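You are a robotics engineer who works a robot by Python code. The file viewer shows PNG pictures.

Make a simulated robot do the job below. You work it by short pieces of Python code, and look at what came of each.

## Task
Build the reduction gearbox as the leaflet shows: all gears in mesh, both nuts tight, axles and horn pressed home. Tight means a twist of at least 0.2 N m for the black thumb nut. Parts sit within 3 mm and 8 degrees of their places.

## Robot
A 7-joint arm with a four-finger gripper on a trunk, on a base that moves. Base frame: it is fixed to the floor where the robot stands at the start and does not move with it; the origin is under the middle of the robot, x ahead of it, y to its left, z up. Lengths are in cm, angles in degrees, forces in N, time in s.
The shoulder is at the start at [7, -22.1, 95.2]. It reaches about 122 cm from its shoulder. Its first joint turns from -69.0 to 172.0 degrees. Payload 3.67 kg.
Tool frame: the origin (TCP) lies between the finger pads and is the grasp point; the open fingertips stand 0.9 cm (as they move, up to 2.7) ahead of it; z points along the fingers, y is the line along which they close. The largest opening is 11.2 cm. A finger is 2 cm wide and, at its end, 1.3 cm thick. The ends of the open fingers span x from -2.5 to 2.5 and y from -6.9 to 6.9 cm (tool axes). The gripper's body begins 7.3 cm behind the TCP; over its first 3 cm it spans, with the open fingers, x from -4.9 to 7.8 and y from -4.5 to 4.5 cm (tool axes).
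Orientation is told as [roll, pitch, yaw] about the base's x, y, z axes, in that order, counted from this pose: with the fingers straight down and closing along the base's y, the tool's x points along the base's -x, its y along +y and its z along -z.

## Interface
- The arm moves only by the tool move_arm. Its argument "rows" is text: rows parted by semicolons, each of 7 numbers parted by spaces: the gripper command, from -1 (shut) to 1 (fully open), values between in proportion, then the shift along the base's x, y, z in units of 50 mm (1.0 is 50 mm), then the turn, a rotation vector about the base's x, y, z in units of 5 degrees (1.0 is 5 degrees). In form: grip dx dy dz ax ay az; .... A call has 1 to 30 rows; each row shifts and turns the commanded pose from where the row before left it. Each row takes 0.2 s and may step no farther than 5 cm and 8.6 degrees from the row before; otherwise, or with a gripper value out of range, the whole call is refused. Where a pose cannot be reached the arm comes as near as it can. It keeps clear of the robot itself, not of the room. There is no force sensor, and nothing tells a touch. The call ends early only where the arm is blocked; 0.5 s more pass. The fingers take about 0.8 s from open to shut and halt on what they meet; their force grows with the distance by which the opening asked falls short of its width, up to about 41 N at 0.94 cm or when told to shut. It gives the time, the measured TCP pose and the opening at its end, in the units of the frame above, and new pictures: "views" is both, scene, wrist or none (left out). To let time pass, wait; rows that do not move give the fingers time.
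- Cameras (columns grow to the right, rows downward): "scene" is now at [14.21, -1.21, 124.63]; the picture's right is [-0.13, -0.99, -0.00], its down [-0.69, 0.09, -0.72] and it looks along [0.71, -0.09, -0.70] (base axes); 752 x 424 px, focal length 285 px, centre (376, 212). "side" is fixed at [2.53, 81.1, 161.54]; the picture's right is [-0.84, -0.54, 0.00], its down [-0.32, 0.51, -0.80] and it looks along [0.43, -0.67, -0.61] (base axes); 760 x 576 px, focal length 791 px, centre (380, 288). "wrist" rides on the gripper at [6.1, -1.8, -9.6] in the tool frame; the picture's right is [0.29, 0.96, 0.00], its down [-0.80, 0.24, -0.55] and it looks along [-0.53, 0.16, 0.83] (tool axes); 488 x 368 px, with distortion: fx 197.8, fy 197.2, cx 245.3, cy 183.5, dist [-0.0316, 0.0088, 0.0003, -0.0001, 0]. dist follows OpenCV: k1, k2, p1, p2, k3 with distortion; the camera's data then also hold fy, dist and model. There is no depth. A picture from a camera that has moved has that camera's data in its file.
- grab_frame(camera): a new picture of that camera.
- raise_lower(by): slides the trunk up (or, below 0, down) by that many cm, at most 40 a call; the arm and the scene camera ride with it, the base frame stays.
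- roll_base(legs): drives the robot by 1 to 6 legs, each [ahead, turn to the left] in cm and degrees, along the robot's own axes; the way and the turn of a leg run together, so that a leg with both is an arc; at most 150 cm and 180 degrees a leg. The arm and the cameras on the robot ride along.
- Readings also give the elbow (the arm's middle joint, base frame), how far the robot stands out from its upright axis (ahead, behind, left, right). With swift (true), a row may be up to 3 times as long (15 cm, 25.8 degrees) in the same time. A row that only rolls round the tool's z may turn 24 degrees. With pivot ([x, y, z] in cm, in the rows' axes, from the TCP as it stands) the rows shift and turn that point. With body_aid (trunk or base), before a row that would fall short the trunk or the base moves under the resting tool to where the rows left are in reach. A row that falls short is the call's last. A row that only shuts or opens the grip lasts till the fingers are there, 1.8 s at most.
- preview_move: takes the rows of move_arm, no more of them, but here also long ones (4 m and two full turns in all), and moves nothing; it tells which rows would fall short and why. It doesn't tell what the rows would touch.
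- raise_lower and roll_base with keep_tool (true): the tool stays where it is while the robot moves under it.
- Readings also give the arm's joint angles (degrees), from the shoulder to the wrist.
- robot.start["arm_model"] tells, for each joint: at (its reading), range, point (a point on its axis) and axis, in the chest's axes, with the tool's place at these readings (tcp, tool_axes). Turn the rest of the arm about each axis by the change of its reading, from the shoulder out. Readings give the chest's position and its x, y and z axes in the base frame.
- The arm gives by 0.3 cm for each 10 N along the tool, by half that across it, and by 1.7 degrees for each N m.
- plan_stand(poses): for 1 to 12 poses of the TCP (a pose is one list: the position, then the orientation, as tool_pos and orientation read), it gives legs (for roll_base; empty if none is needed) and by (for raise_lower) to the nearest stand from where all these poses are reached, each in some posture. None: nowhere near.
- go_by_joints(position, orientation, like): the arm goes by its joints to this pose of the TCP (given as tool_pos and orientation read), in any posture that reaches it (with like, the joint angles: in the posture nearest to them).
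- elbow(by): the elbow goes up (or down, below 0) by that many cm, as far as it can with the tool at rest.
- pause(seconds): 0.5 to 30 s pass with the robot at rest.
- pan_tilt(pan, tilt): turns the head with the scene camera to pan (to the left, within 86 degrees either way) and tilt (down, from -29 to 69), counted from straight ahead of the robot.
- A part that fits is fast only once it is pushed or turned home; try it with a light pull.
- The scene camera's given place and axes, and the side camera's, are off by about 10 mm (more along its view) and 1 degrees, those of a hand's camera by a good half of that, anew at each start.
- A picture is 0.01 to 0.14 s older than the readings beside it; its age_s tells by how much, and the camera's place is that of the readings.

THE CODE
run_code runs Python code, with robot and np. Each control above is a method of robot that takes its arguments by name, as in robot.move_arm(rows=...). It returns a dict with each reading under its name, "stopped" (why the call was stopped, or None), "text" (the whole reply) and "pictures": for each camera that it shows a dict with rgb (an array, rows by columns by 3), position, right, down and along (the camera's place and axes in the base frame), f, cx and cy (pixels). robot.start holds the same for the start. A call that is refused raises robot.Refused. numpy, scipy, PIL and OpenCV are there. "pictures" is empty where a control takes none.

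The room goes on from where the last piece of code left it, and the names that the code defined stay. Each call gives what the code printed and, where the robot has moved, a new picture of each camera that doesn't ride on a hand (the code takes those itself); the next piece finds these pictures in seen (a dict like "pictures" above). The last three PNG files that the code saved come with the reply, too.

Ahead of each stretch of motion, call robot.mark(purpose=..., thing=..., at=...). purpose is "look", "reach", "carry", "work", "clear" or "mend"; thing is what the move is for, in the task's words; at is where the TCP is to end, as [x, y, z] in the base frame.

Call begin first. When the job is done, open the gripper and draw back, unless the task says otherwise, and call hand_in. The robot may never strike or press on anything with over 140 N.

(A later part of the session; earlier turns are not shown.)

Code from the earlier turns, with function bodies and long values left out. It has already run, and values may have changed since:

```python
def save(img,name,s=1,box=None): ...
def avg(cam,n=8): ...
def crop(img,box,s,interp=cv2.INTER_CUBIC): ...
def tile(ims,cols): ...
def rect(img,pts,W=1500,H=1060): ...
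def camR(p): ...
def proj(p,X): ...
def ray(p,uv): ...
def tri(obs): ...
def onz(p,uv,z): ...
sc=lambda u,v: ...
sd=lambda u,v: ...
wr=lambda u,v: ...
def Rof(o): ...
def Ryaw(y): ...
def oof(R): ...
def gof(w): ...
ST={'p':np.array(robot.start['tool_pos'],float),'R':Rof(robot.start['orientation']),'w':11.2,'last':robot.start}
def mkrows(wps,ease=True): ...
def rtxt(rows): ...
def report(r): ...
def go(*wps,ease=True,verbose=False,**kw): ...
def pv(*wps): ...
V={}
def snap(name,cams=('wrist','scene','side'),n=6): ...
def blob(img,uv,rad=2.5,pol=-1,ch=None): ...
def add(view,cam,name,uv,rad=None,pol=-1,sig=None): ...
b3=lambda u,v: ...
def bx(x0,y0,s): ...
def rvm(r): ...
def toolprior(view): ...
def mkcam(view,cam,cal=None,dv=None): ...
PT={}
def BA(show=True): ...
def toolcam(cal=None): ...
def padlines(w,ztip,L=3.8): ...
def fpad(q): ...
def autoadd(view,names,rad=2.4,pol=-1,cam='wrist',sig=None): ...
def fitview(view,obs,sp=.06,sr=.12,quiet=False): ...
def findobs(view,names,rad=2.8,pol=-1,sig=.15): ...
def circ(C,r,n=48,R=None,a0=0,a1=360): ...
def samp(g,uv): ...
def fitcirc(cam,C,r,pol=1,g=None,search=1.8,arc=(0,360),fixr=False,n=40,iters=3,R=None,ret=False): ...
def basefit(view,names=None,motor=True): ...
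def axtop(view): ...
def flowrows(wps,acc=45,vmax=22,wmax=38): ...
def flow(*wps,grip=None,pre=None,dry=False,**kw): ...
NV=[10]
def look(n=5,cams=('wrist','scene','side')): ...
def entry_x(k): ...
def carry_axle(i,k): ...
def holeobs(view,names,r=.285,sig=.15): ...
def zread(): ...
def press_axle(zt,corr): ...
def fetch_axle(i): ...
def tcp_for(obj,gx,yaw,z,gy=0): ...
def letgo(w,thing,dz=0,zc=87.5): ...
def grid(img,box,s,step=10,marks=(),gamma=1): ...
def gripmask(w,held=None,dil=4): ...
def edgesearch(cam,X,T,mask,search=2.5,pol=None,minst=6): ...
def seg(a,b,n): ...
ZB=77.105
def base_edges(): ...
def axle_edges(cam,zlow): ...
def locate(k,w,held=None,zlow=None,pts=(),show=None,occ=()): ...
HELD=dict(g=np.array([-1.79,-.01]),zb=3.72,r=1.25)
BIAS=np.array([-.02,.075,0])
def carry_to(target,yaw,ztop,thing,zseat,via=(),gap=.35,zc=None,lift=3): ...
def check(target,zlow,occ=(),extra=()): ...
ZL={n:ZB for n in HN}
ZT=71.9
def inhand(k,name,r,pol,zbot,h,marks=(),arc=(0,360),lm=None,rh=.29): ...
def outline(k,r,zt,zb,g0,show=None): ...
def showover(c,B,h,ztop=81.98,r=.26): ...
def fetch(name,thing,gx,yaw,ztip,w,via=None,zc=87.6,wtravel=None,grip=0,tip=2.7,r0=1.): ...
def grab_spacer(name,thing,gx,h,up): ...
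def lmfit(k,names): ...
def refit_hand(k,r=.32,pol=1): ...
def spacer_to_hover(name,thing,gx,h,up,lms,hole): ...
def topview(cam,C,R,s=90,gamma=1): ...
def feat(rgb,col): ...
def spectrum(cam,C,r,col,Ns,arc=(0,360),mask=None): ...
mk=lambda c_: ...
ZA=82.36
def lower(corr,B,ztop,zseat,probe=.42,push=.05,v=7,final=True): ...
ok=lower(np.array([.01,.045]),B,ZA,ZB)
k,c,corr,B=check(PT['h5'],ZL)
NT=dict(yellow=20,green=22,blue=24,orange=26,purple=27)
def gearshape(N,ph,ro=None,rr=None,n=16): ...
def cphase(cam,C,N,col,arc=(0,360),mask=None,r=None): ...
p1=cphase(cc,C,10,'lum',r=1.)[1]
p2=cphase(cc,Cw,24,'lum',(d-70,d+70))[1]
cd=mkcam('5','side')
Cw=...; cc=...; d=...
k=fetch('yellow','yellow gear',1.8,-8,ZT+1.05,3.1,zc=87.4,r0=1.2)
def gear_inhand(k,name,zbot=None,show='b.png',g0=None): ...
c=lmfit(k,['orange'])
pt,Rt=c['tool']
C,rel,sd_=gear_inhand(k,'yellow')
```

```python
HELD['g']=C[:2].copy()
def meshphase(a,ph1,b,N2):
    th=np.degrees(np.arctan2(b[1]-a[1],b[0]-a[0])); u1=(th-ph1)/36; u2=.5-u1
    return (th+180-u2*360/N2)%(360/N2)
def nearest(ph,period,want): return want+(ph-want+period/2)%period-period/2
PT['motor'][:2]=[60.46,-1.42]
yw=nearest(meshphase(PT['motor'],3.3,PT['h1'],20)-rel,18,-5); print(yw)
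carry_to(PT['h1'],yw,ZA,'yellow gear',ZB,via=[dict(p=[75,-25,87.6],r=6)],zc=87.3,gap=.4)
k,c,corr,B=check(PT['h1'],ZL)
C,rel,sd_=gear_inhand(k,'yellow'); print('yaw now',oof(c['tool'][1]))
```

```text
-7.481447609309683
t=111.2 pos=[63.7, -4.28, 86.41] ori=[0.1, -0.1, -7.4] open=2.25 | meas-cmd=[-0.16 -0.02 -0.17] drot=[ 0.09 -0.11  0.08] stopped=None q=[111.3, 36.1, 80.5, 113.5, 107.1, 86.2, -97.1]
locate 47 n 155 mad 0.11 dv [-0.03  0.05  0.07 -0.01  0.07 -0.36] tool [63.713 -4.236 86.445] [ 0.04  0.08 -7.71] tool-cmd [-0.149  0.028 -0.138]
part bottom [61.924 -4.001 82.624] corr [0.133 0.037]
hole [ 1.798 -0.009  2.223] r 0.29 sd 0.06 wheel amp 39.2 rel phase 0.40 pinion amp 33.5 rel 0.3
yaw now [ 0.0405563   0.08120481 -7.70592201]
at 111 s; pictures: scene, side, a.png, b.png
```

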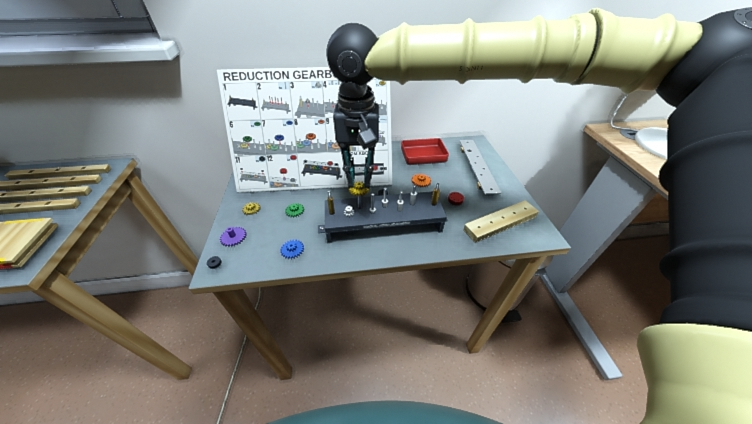

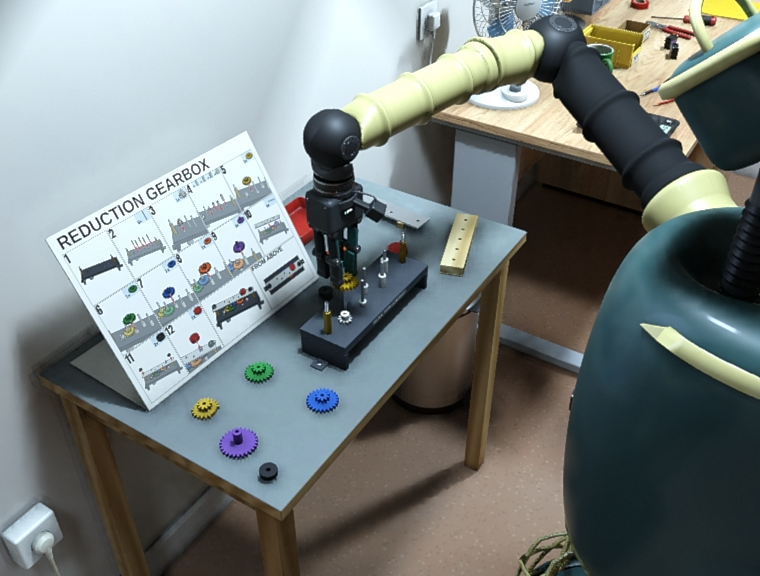

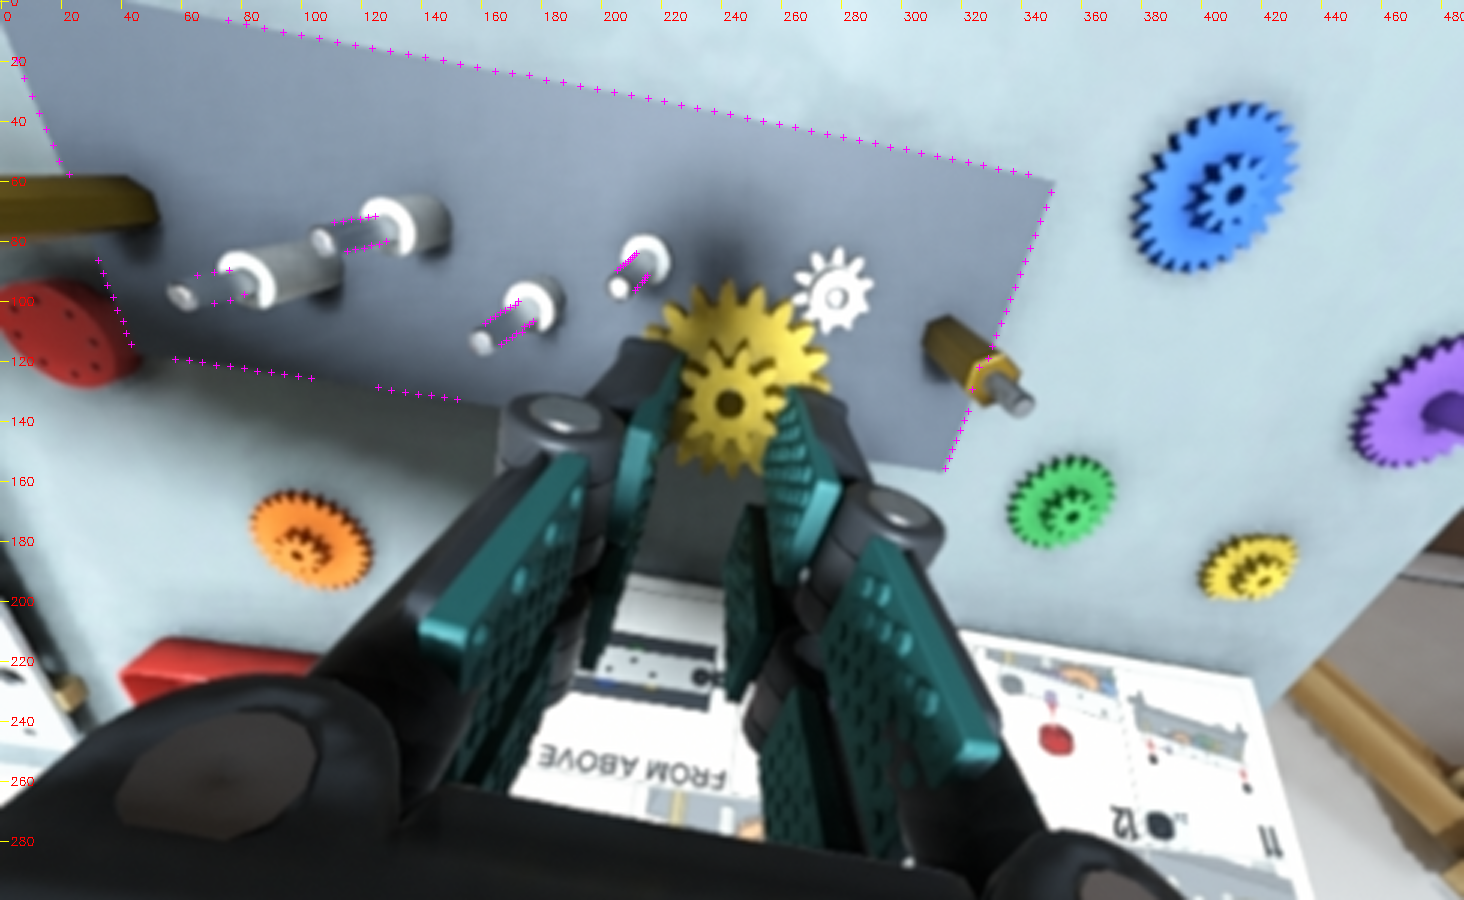

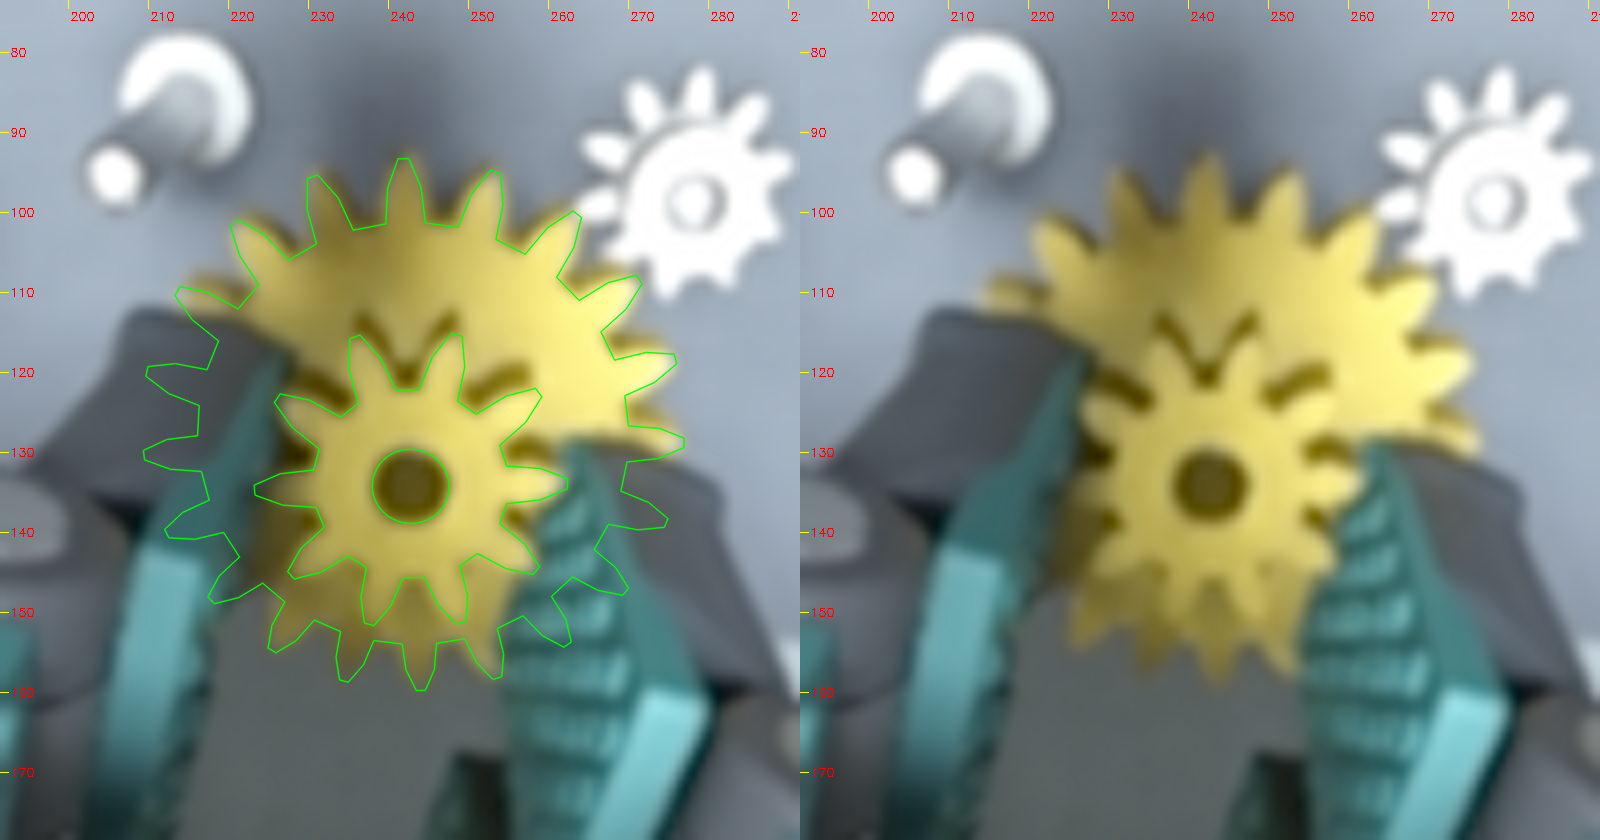

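```python
def trim(target,k,c,corr,B,ztop,tol=.075,nmax=3,occ=()):
    for i in range(nmax):
        if np.linalg.norm(corr)<tol: break
        dz=-max(0,min(.15,B[2]-ztop-.16))
        go(dict(p=ST['p']+[*(corr*.8),dz],v=2),ease=False)
        k,c,corr,B=check(target,ZL,occ=occ)
    return k,c,corr,B
k,c,corr,B=trim(PT['h1'],k,c,corr,B,ZA)
ok=lower(corr*.7,B,ZA,ZB+.7+.22,push=0); print(ok)
k,c,corr,B=check(PT['h1'],ZL)
def meshview(k,c,name,prev,phprev,zprev,hole,show='c.png'):
    C,rel,sd_=gear_inhand(k,name,g0=HELD['g']); yaw=oof(c['tool'][1])[2]; N=NT[name]
    a=np.array([*PT[prev][:2],zprev]); m=gripmask(ST['last']['opening'],[(np.r_[HELD['g'],HELD['zb']-z],N*.1+.2) for z in(0,.7)],dil=1)
    amp,ph=cphase(c,a,10,'lum',mask=m,r=1.02)
    print('previous pinion phase',ph,'amp',amp,'(expected',round(phprev%36,1),') wheel phase',round((yaw+rel)%(360/N),2),'needed',round(meshphase(a,ph,PT[hole],N),2),round(meshphase(a,phprev,PT[hole],N),2))
    Bw=c['tool'][0]+c['tool'][1]@np.r_[HELD['g'],HELD['zb']-.7]
    u=proj(c,(a+Bw)/2)[0].astype(int); box=(u[0]-45,u[1]-45,u[0]+45,u[1]+45)
    save(tile([grid(c['rgb'],box,9,marks=[proj(c,a+gearshape(10,ph)),proj(c,Bw+gearshape(N,yaw+rel))],gamma=.7),grid(c['rgb'],box,9,gamma=.7)],2),show)
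    return yaw,rel,ph
yaw,rel,ph=meshview(k,c,'yellow','motor',3.3,ZB+.7,'h1')
```

```text
t=111.6 pos=[63.99, -4.28, 86.27] ori=[0.0, -0.1, -7.4] open=2.25 | meas-cmd=[ 0.02 -0.05 -0.21] drot=[-0.01 -0.1   0.08] stopped=None q=[111.2, 35.9, 80.4, 113.4, 106.9, 86.2, -97.2]
locate 48 n 148 mad 0.13 dv [-0.18  0.01  0.03  0.01  0.05  0.05] tool [63.863 -4.213 86.405] [-0.03  0.06 -7.27] tool-cmd [-0.105  0.021 -0.073]
part bottom [62.072 -3.996 82.584] corr [-0.016  0.033]
t=112.3 pos=[63.93, -4.27, 86.04] ori=[0.3, 0.1, -7.4] open=2.25 | meas-cmd=[-0.03 -0.06  0.21] drot=[0.31 0.06 0.08] stopped=None q=[111.0, 36.0, 80.3, 113.4, 106.9, 85.9, -97.3]
BLOCKED give 0.27885146115529835
False
locate 49 n 151 mad 0.13 dv [-0.06  0.06  0.09 -0.11  0.04  0.06] tool [63.889 -4.238 86.166] [ 0.11  0.21 -7.3 ] tool-cmd [-0.067 -0.027  0.332]
part bottom [62.09 -4.01 82.35] corr [-0.034  0.046]
hole [ 1.801 -0.009  2.223] r 0.30 sd 0.05 wheel amp 37.2 rel phase 0.40 pinion amp 33.4 rel 0.2
previous pinion phase 3.6 amp 61.8 (expected 3.3 ) wheel phase 11.1 needed 10.37 10.52
at 112 s; pictures: scene, side, a.png, b.png, c.png
```

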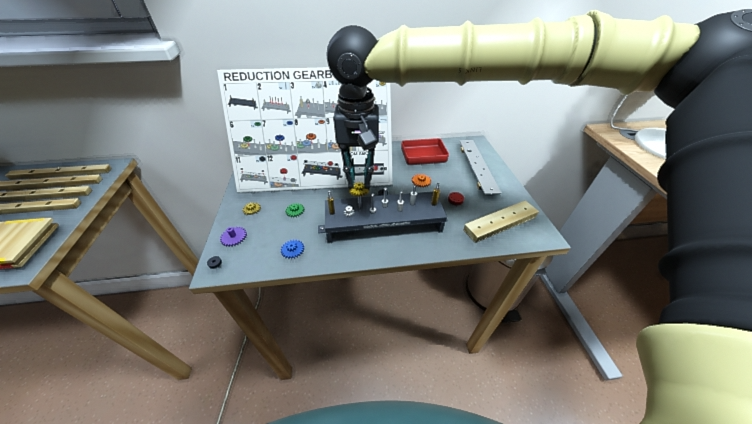

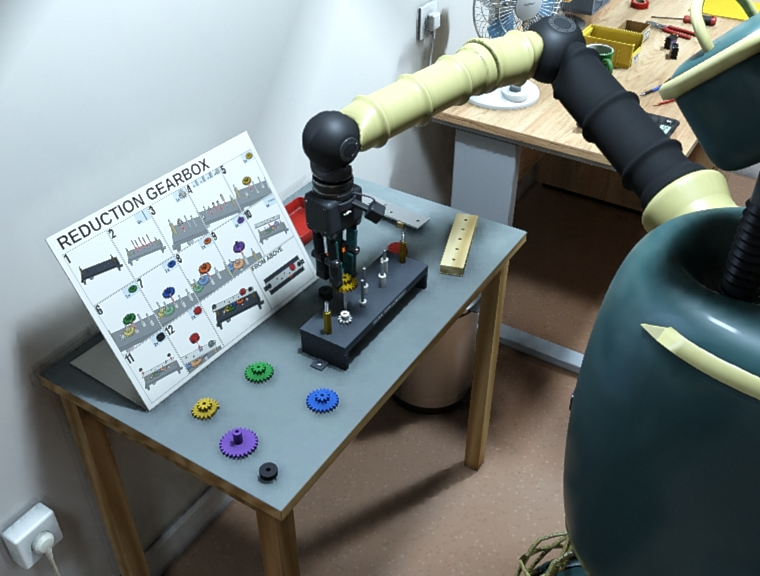

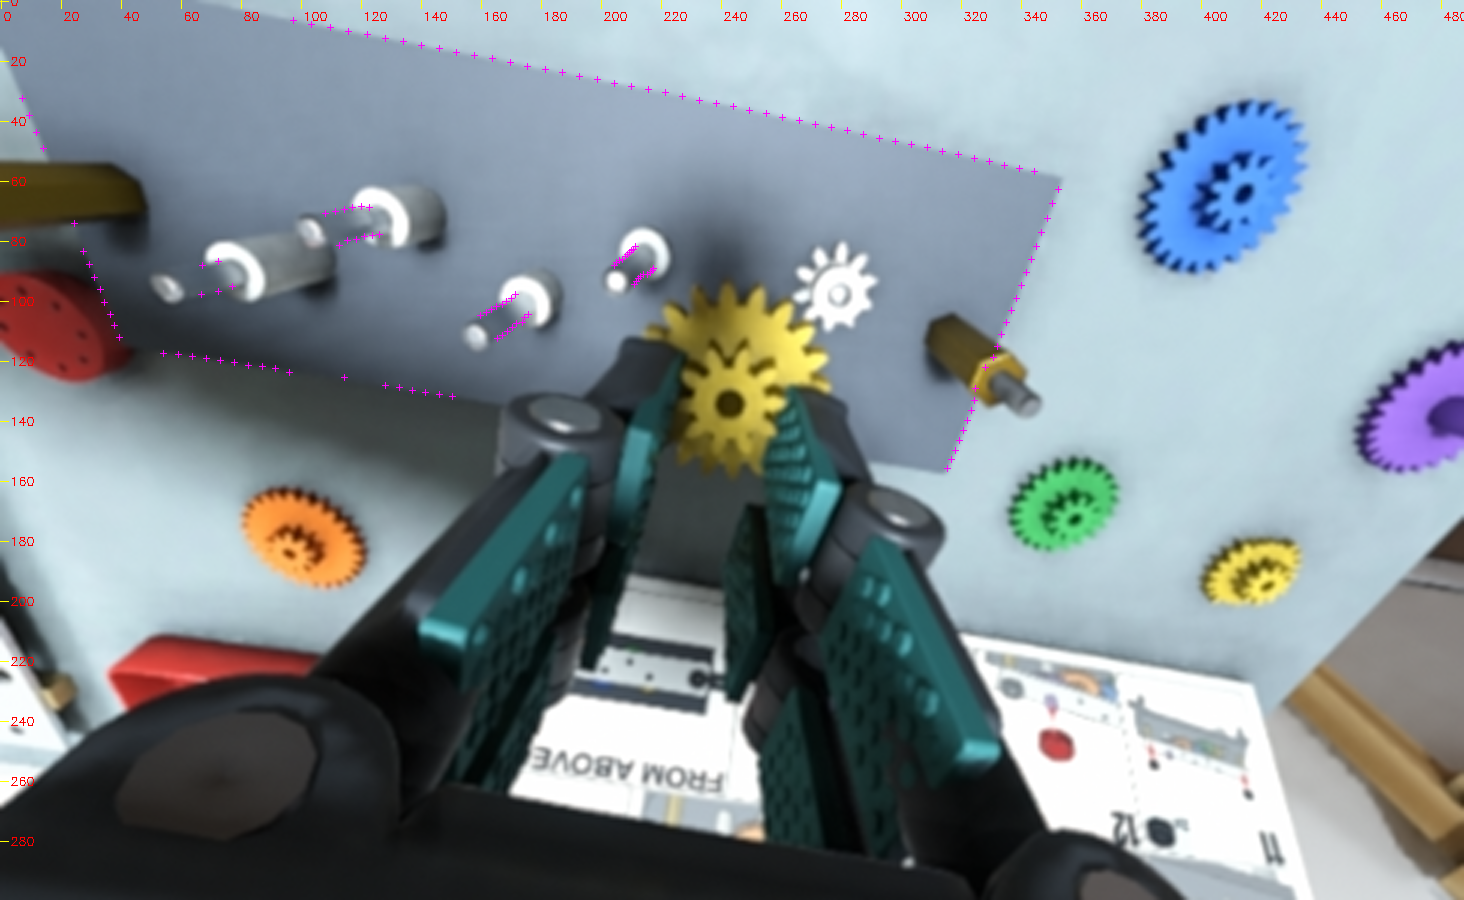

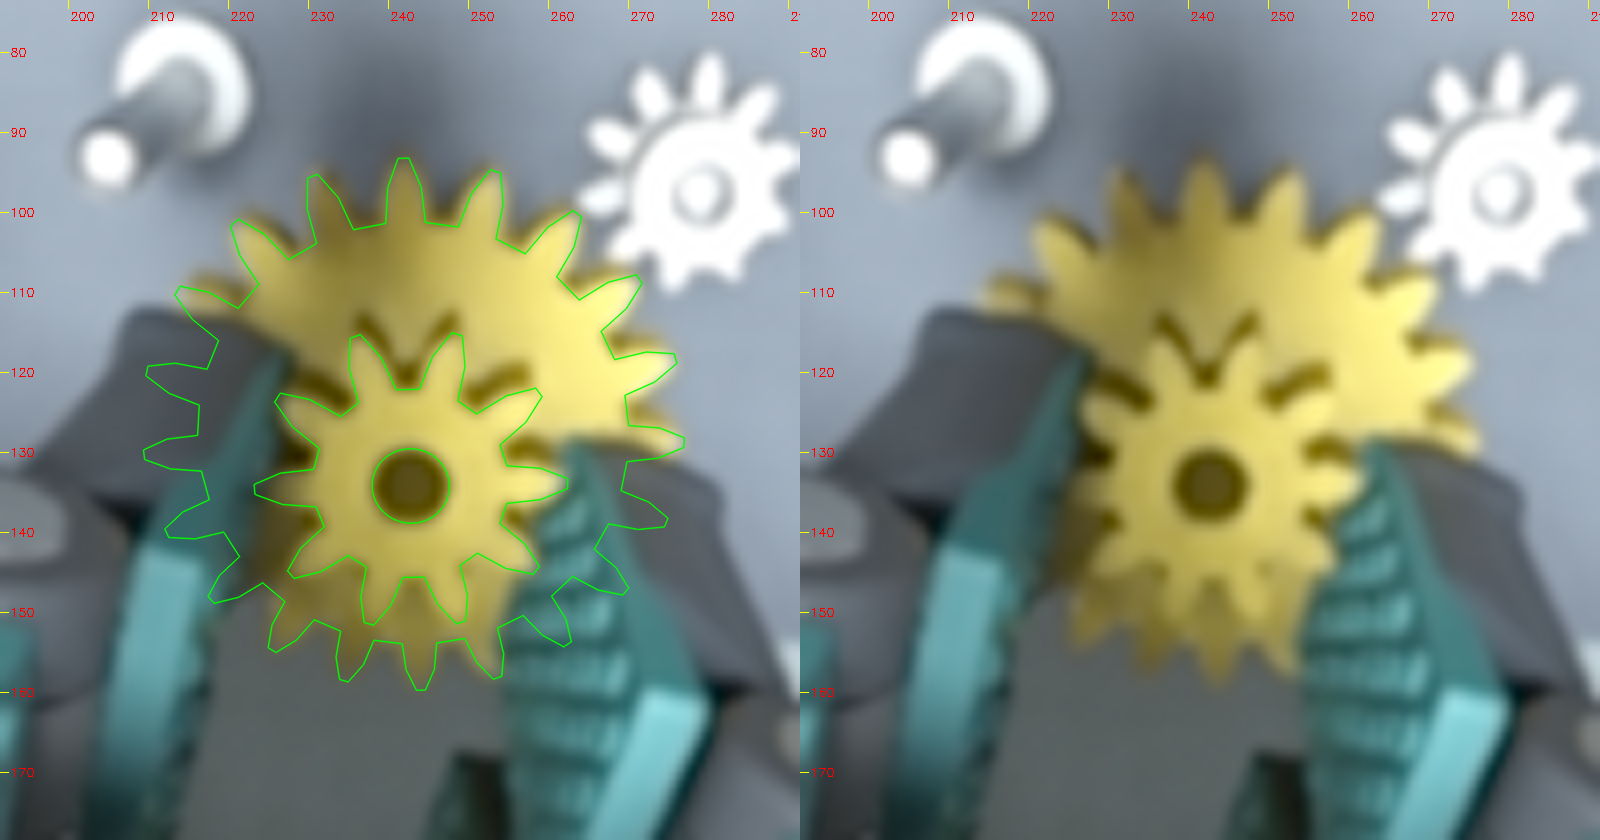

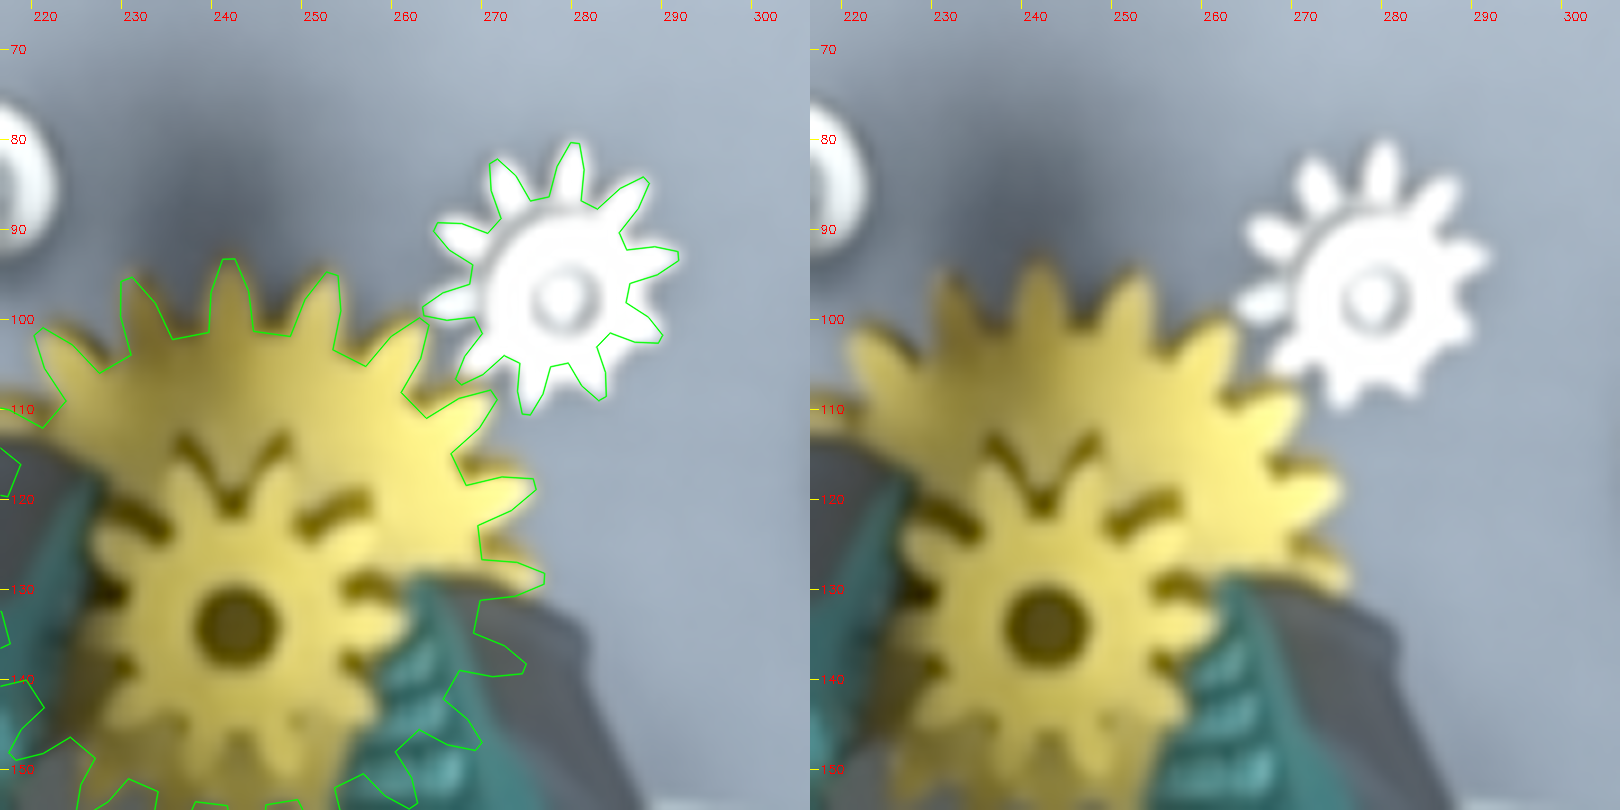

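```python
def seek(target,k,corr,B,ztop):
    b3_=mkcam(k,'wrist')['tool'][0]-V[k]['cmd'][0]; give=b3_[2]
    u=corr/max(np.linalg.norm(corr),1e-6); p=ST['p'].copy()
    q=p+[*(corr+u*.05),give-.13]
    go(dict(p=p+[*(corr*.5),give-.13],v=3),dict(p=q,v=.4),dict(p=q+[*(-u*.03),-.3],v=1),ease=False)
    return check(target,ZL)
k,c,corr,B=seek(PT['h1'],k,corr,B,ZA)
```

```text
t=113.2 pos=[63.86, -4.35, 85.82] ori=[0.0, 0.1, -7.3] open=2.25 | meas-cmd=[-0.05 -0.2   0.08] drot=[0.01 0.1  0.18] stopped=None q=[110.5, 36.0, 80.7, 113.5, 106.3, 86.2, -96.9]
locate 50 n 149 mad 0.11 dv [-0.03  0.12  0.01 -0.02  0.03  0.01] tool [63.863 -4.168 85.877] [-0.    0.16 -7.28] tool-cmd [-0.048 -0.019  0.141]
part bottom [62.067 -3.949 82.059] corr [-0.011 -0.015]
at 113 s; pictures: scene, side, a.png
```

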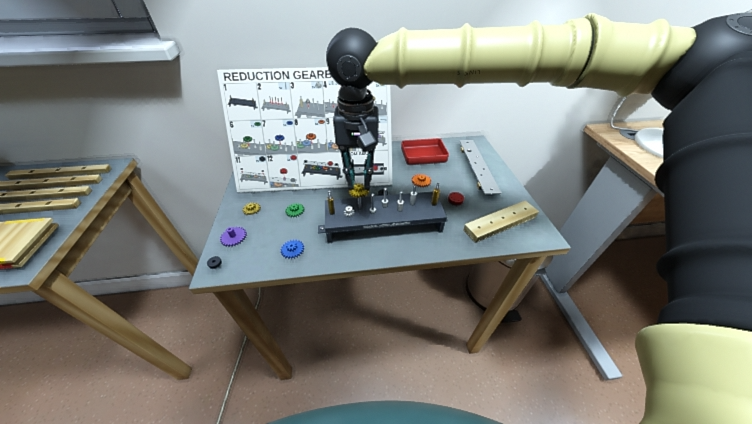

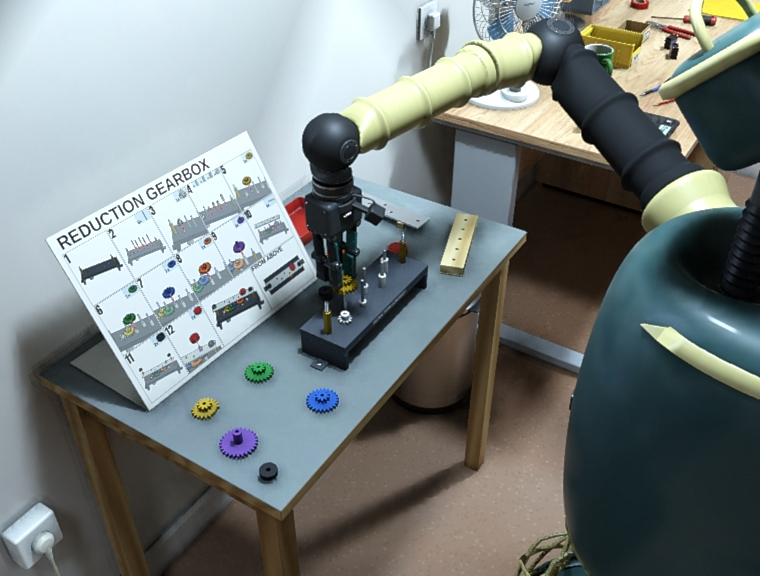

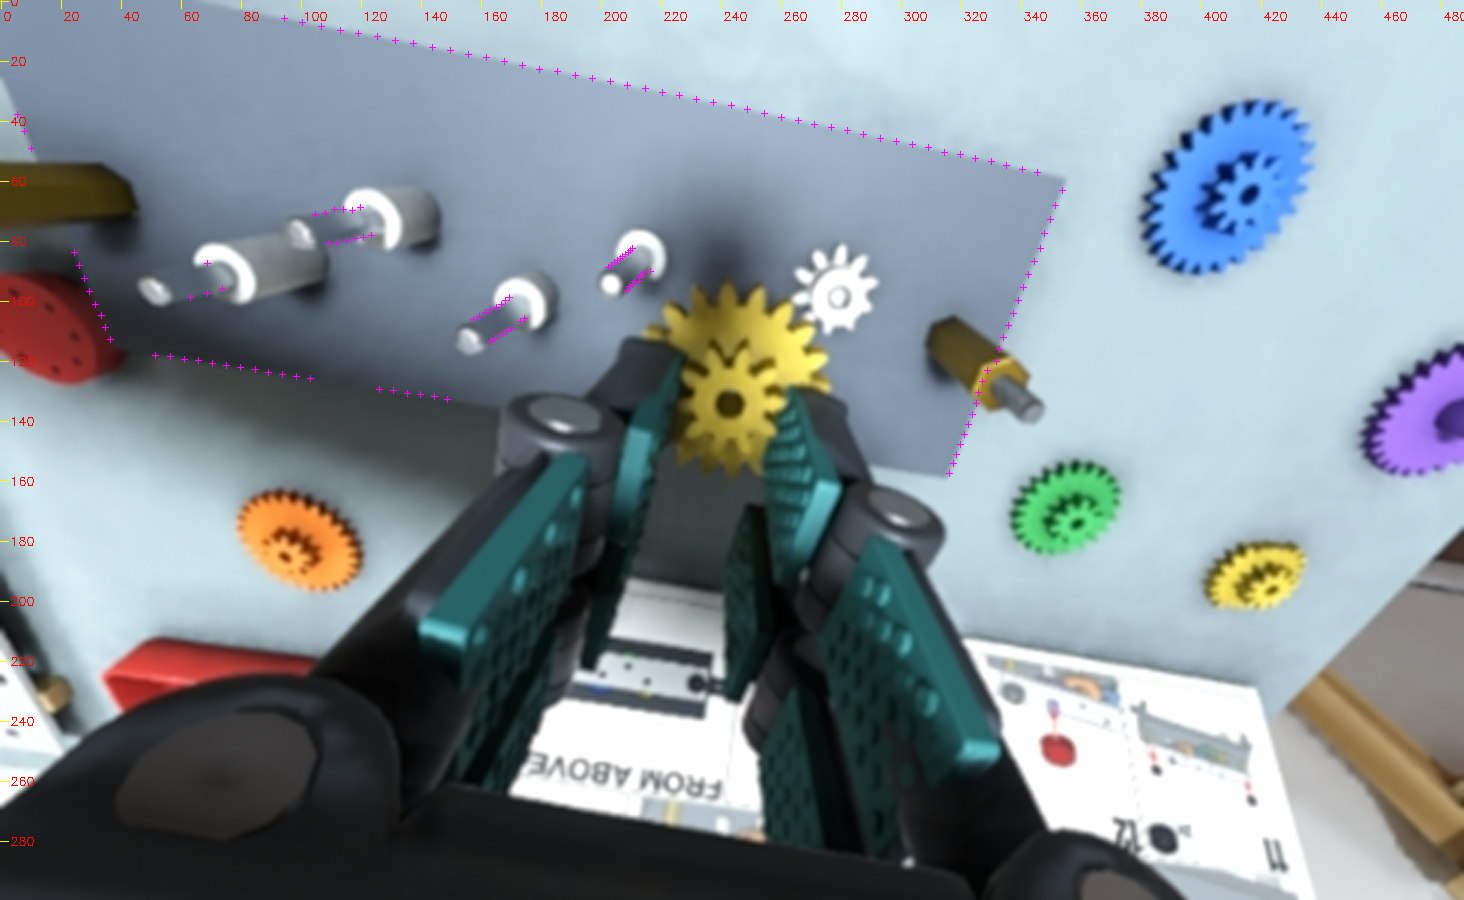

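```python
def slide(zbottom,dyaw=0.,v=6,dxy=(0,0),b=0.):
    """moves the held part along its axle, turning about it"""
    p=ST['p'].copy(); g=np.r_[HELD['g'],0]; ax=p+ST['R']@g
    R1=rvm([0,0,dyaw])@ST['R']; p1=ax-R1@g; p1[2]=zbottom+HELD['zb']-b; p1[:2]+=dxy
    go(dict(p=p1,R=R1,v=v,wv=12)); ST['yaw']+=dyaw
slide(ZB+.7+.25,-.5,dxy=(-.01,-.04))
k,c,corr,B=check(PT['h1'],ZL)
yaw,rel,ph=meshview(k,c,'yellow','motor',3.3,ZB+.7,'h1')
```

```text
t=114.9 pos=[63.98, -4.16, 81.9] ori=[0.0, 0.3, -7.8] open=2.25 | meas-cmd=[0.08 0.04 0.02] drot=[0.04 0.3  0.18] stopped=None q=[108.4, 35.9, 78.6, 114.3, 103.7, 83.7, -96.0]
locate 51 n 126 mad 0.1 dv [-0.06  0.04  0.05 -0.23 -0.    0.03] tool [63.86  -4.175 81.958] [-0.21  0.32 -7.73] tool-cmd [-0.039  0.03   0.08 ]
part bottom [62.053 -3.953 78.145] corr [ 0.003 -0.011]
hole [ 1.785 -0.003  2.223] r 0.33 sd 0.20 wheel amp 52.4 rel phase 0.30 pinion amp 18.4 rel 2.7
previous pinion phase 3.1 amp 58.9 (expected 3.3 ) wheel phase 10.57 needed 10.62 10.52
at 115 s; pictures: scene, side, a.png, b.png, c.png
```

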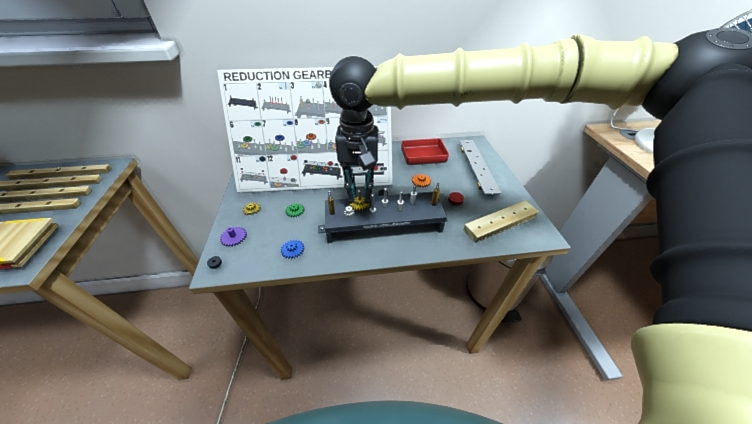

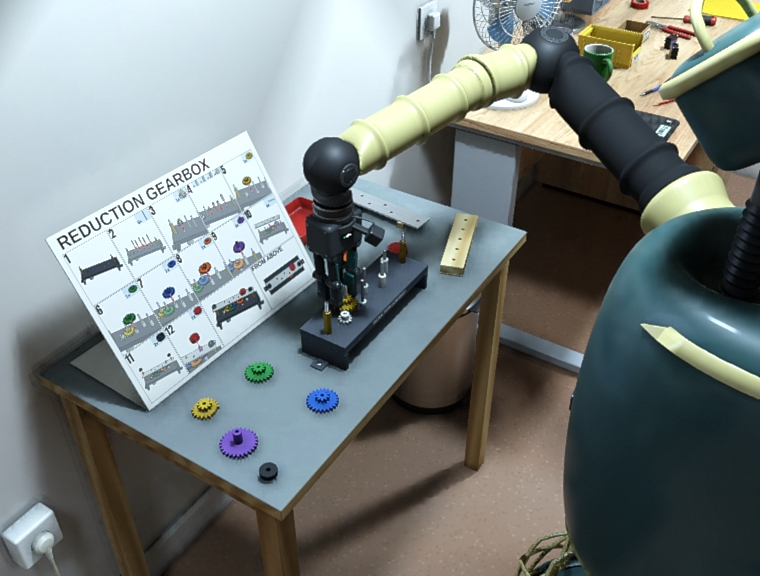

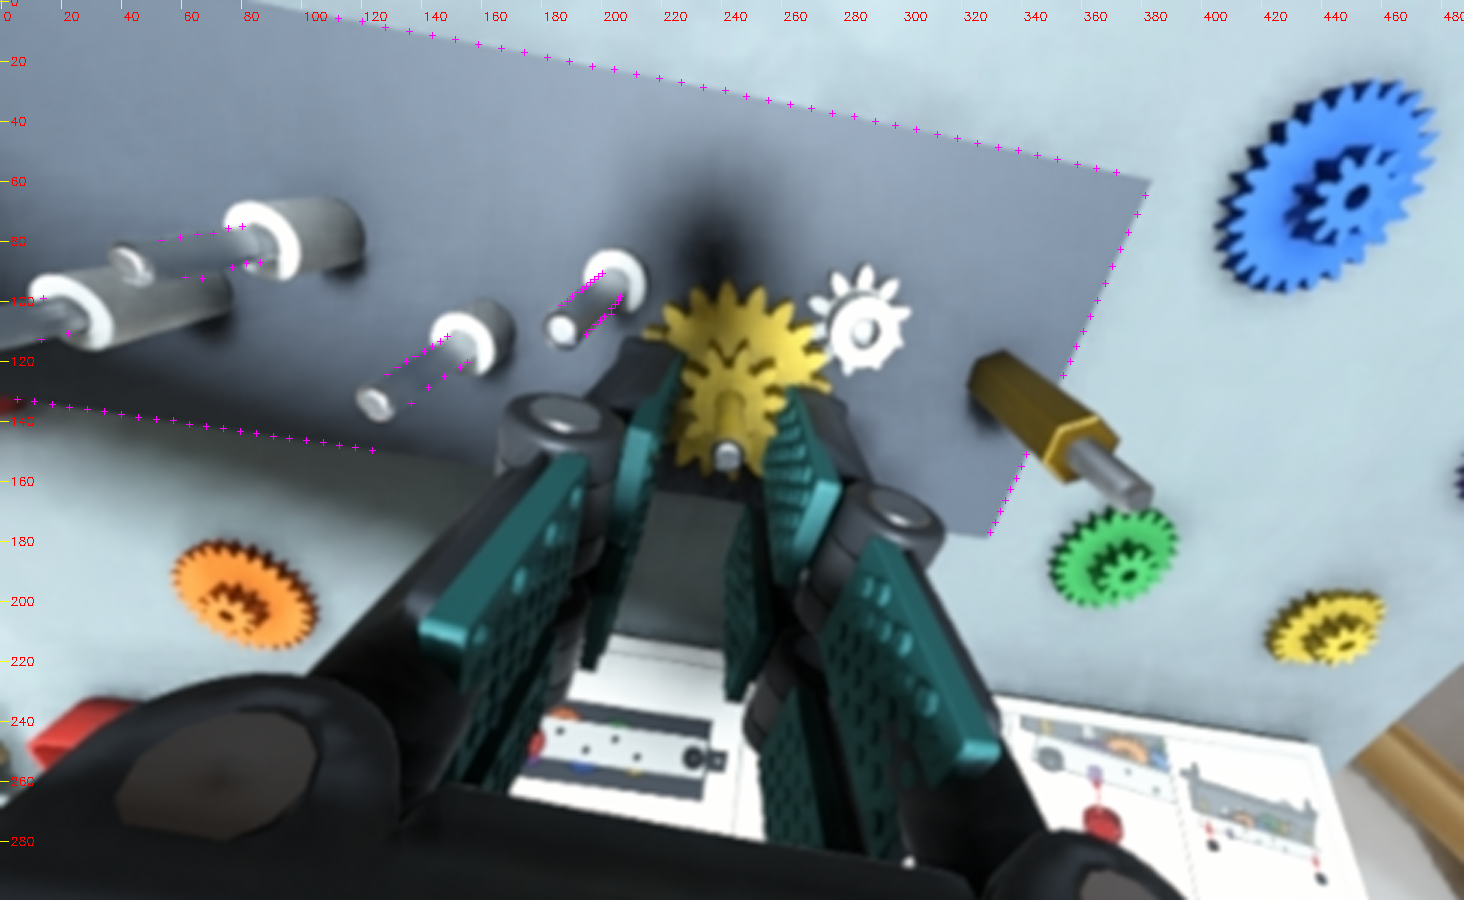

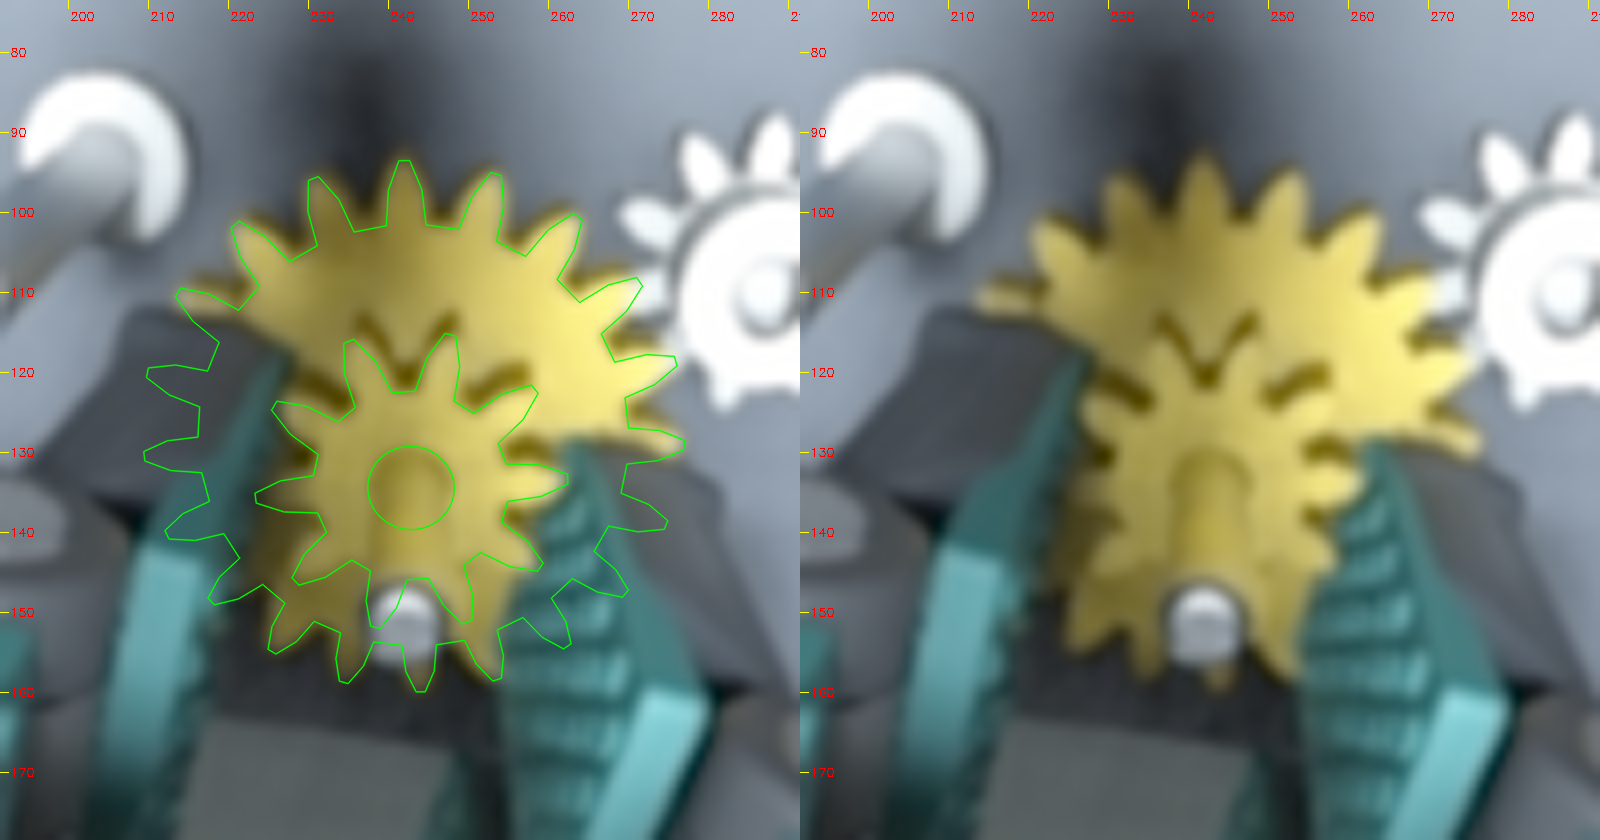

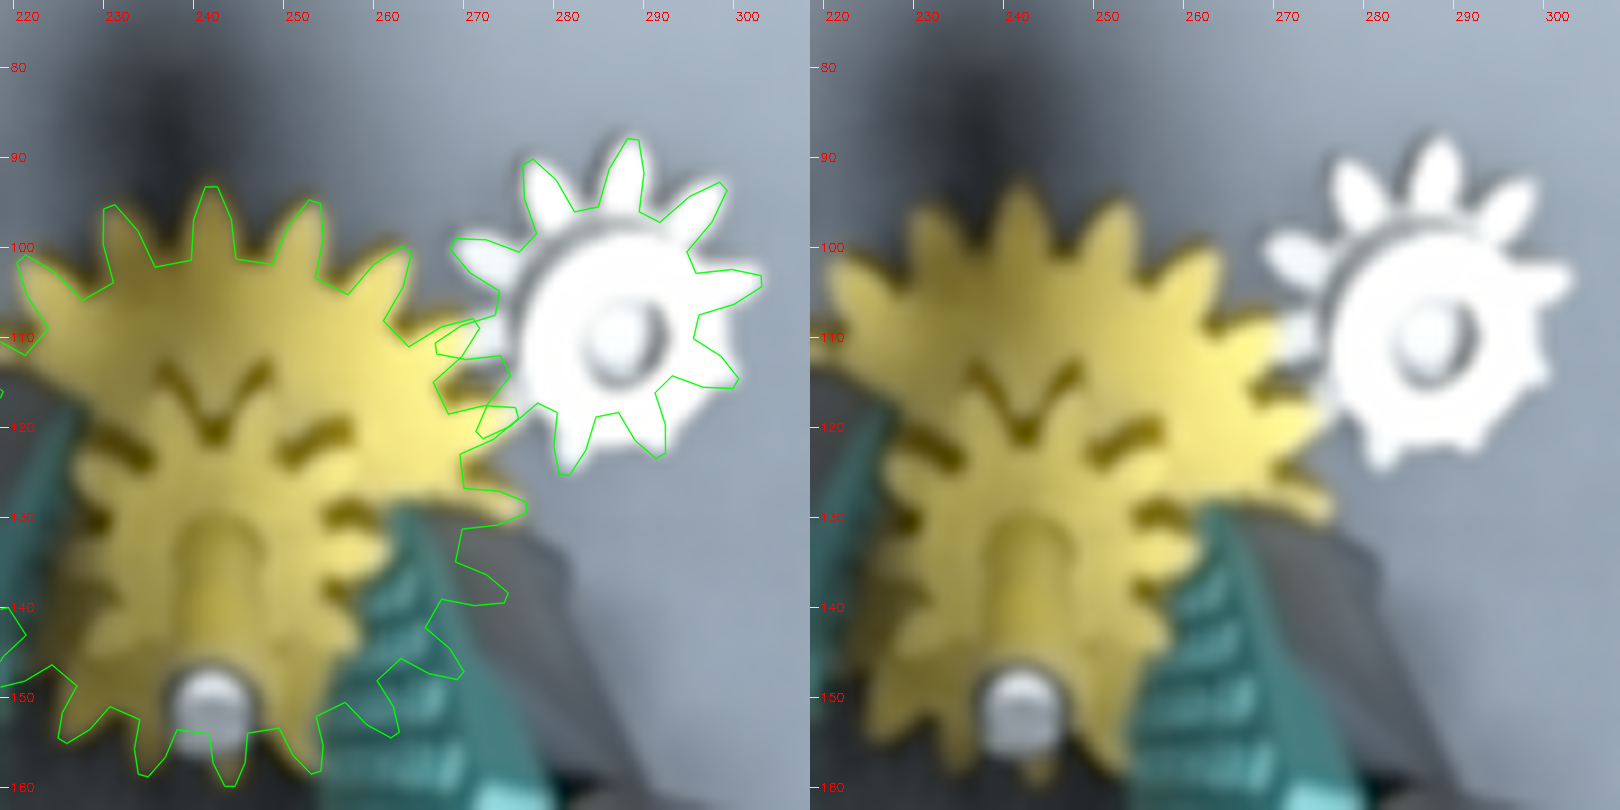

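```python
def mesh_down(zseat):
    slide(zseat+.7-.38,v=2.5,b=.05)
    give=zread()-ST['p'][2]
    if give>.32: print('BLOCKED on teeth',give); return False
    slide(zseat-.08,v=3,b=.05)
    print('bottom',zread()-HELD['zb']); return zread()-HELD['zb']<zseat+.2
ok=mesh_down(ZB); print(ok)
k,c,corr,B=check(PT['h1'],ZL)
yaw,rel,ph=meshview(k,c,'yellow','motor',3.3,ZB+.7,'h1')
```

```text
t=116.0 pos=[63.95, -4.15, 81.19] ori=[0.0, 0.3, -7.9] open=2.25 | meas-cmd=[ 0.05  0.05 -0.01] drot=[0.04 0.3  0.08] stopped=None q=[108.0, 35.9, 78.2, 114.6, 103.0, 83.2, -95.7]
t=116.5 pos=[63.85, -4.18, 80.92] ori=[0.1, 0.3, -7.9] open=2.25 | meas-cmd=[-0.05  0.02  0.12] drot=[0.14 0.28 0.08] stopped=None q=[107.8, 36.0, 78.1, 114.7, 102.8, 83.0, -95.7]
bottom 77.09695186598414
True
locate 52 n 118 mad 0.1 dv [ 0.01  0.02  0.04 -0.17  0.    0.05] tool [63.842 -4.207 80.94 ] [-0.09  0.22 -7.8 ] tool-cmd [-0.057 -0.003  0.142]
part bottom [62.043 -3.976 77.124] corr [0.014 0.012]
hole [ 1.777 -0.006  2.223] r 0.33 sd 0.35 wheel amp 35.6 rel phase 0.20 pinion amp 26.3 rel 0.2
previous pinion phase 3.0 amp 55.8 (expected 3.3 ) wheel phase 10.4 needed 10.67 10.52
at 117 s; pictures: scene, side, a.png, b.png, c.png
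```

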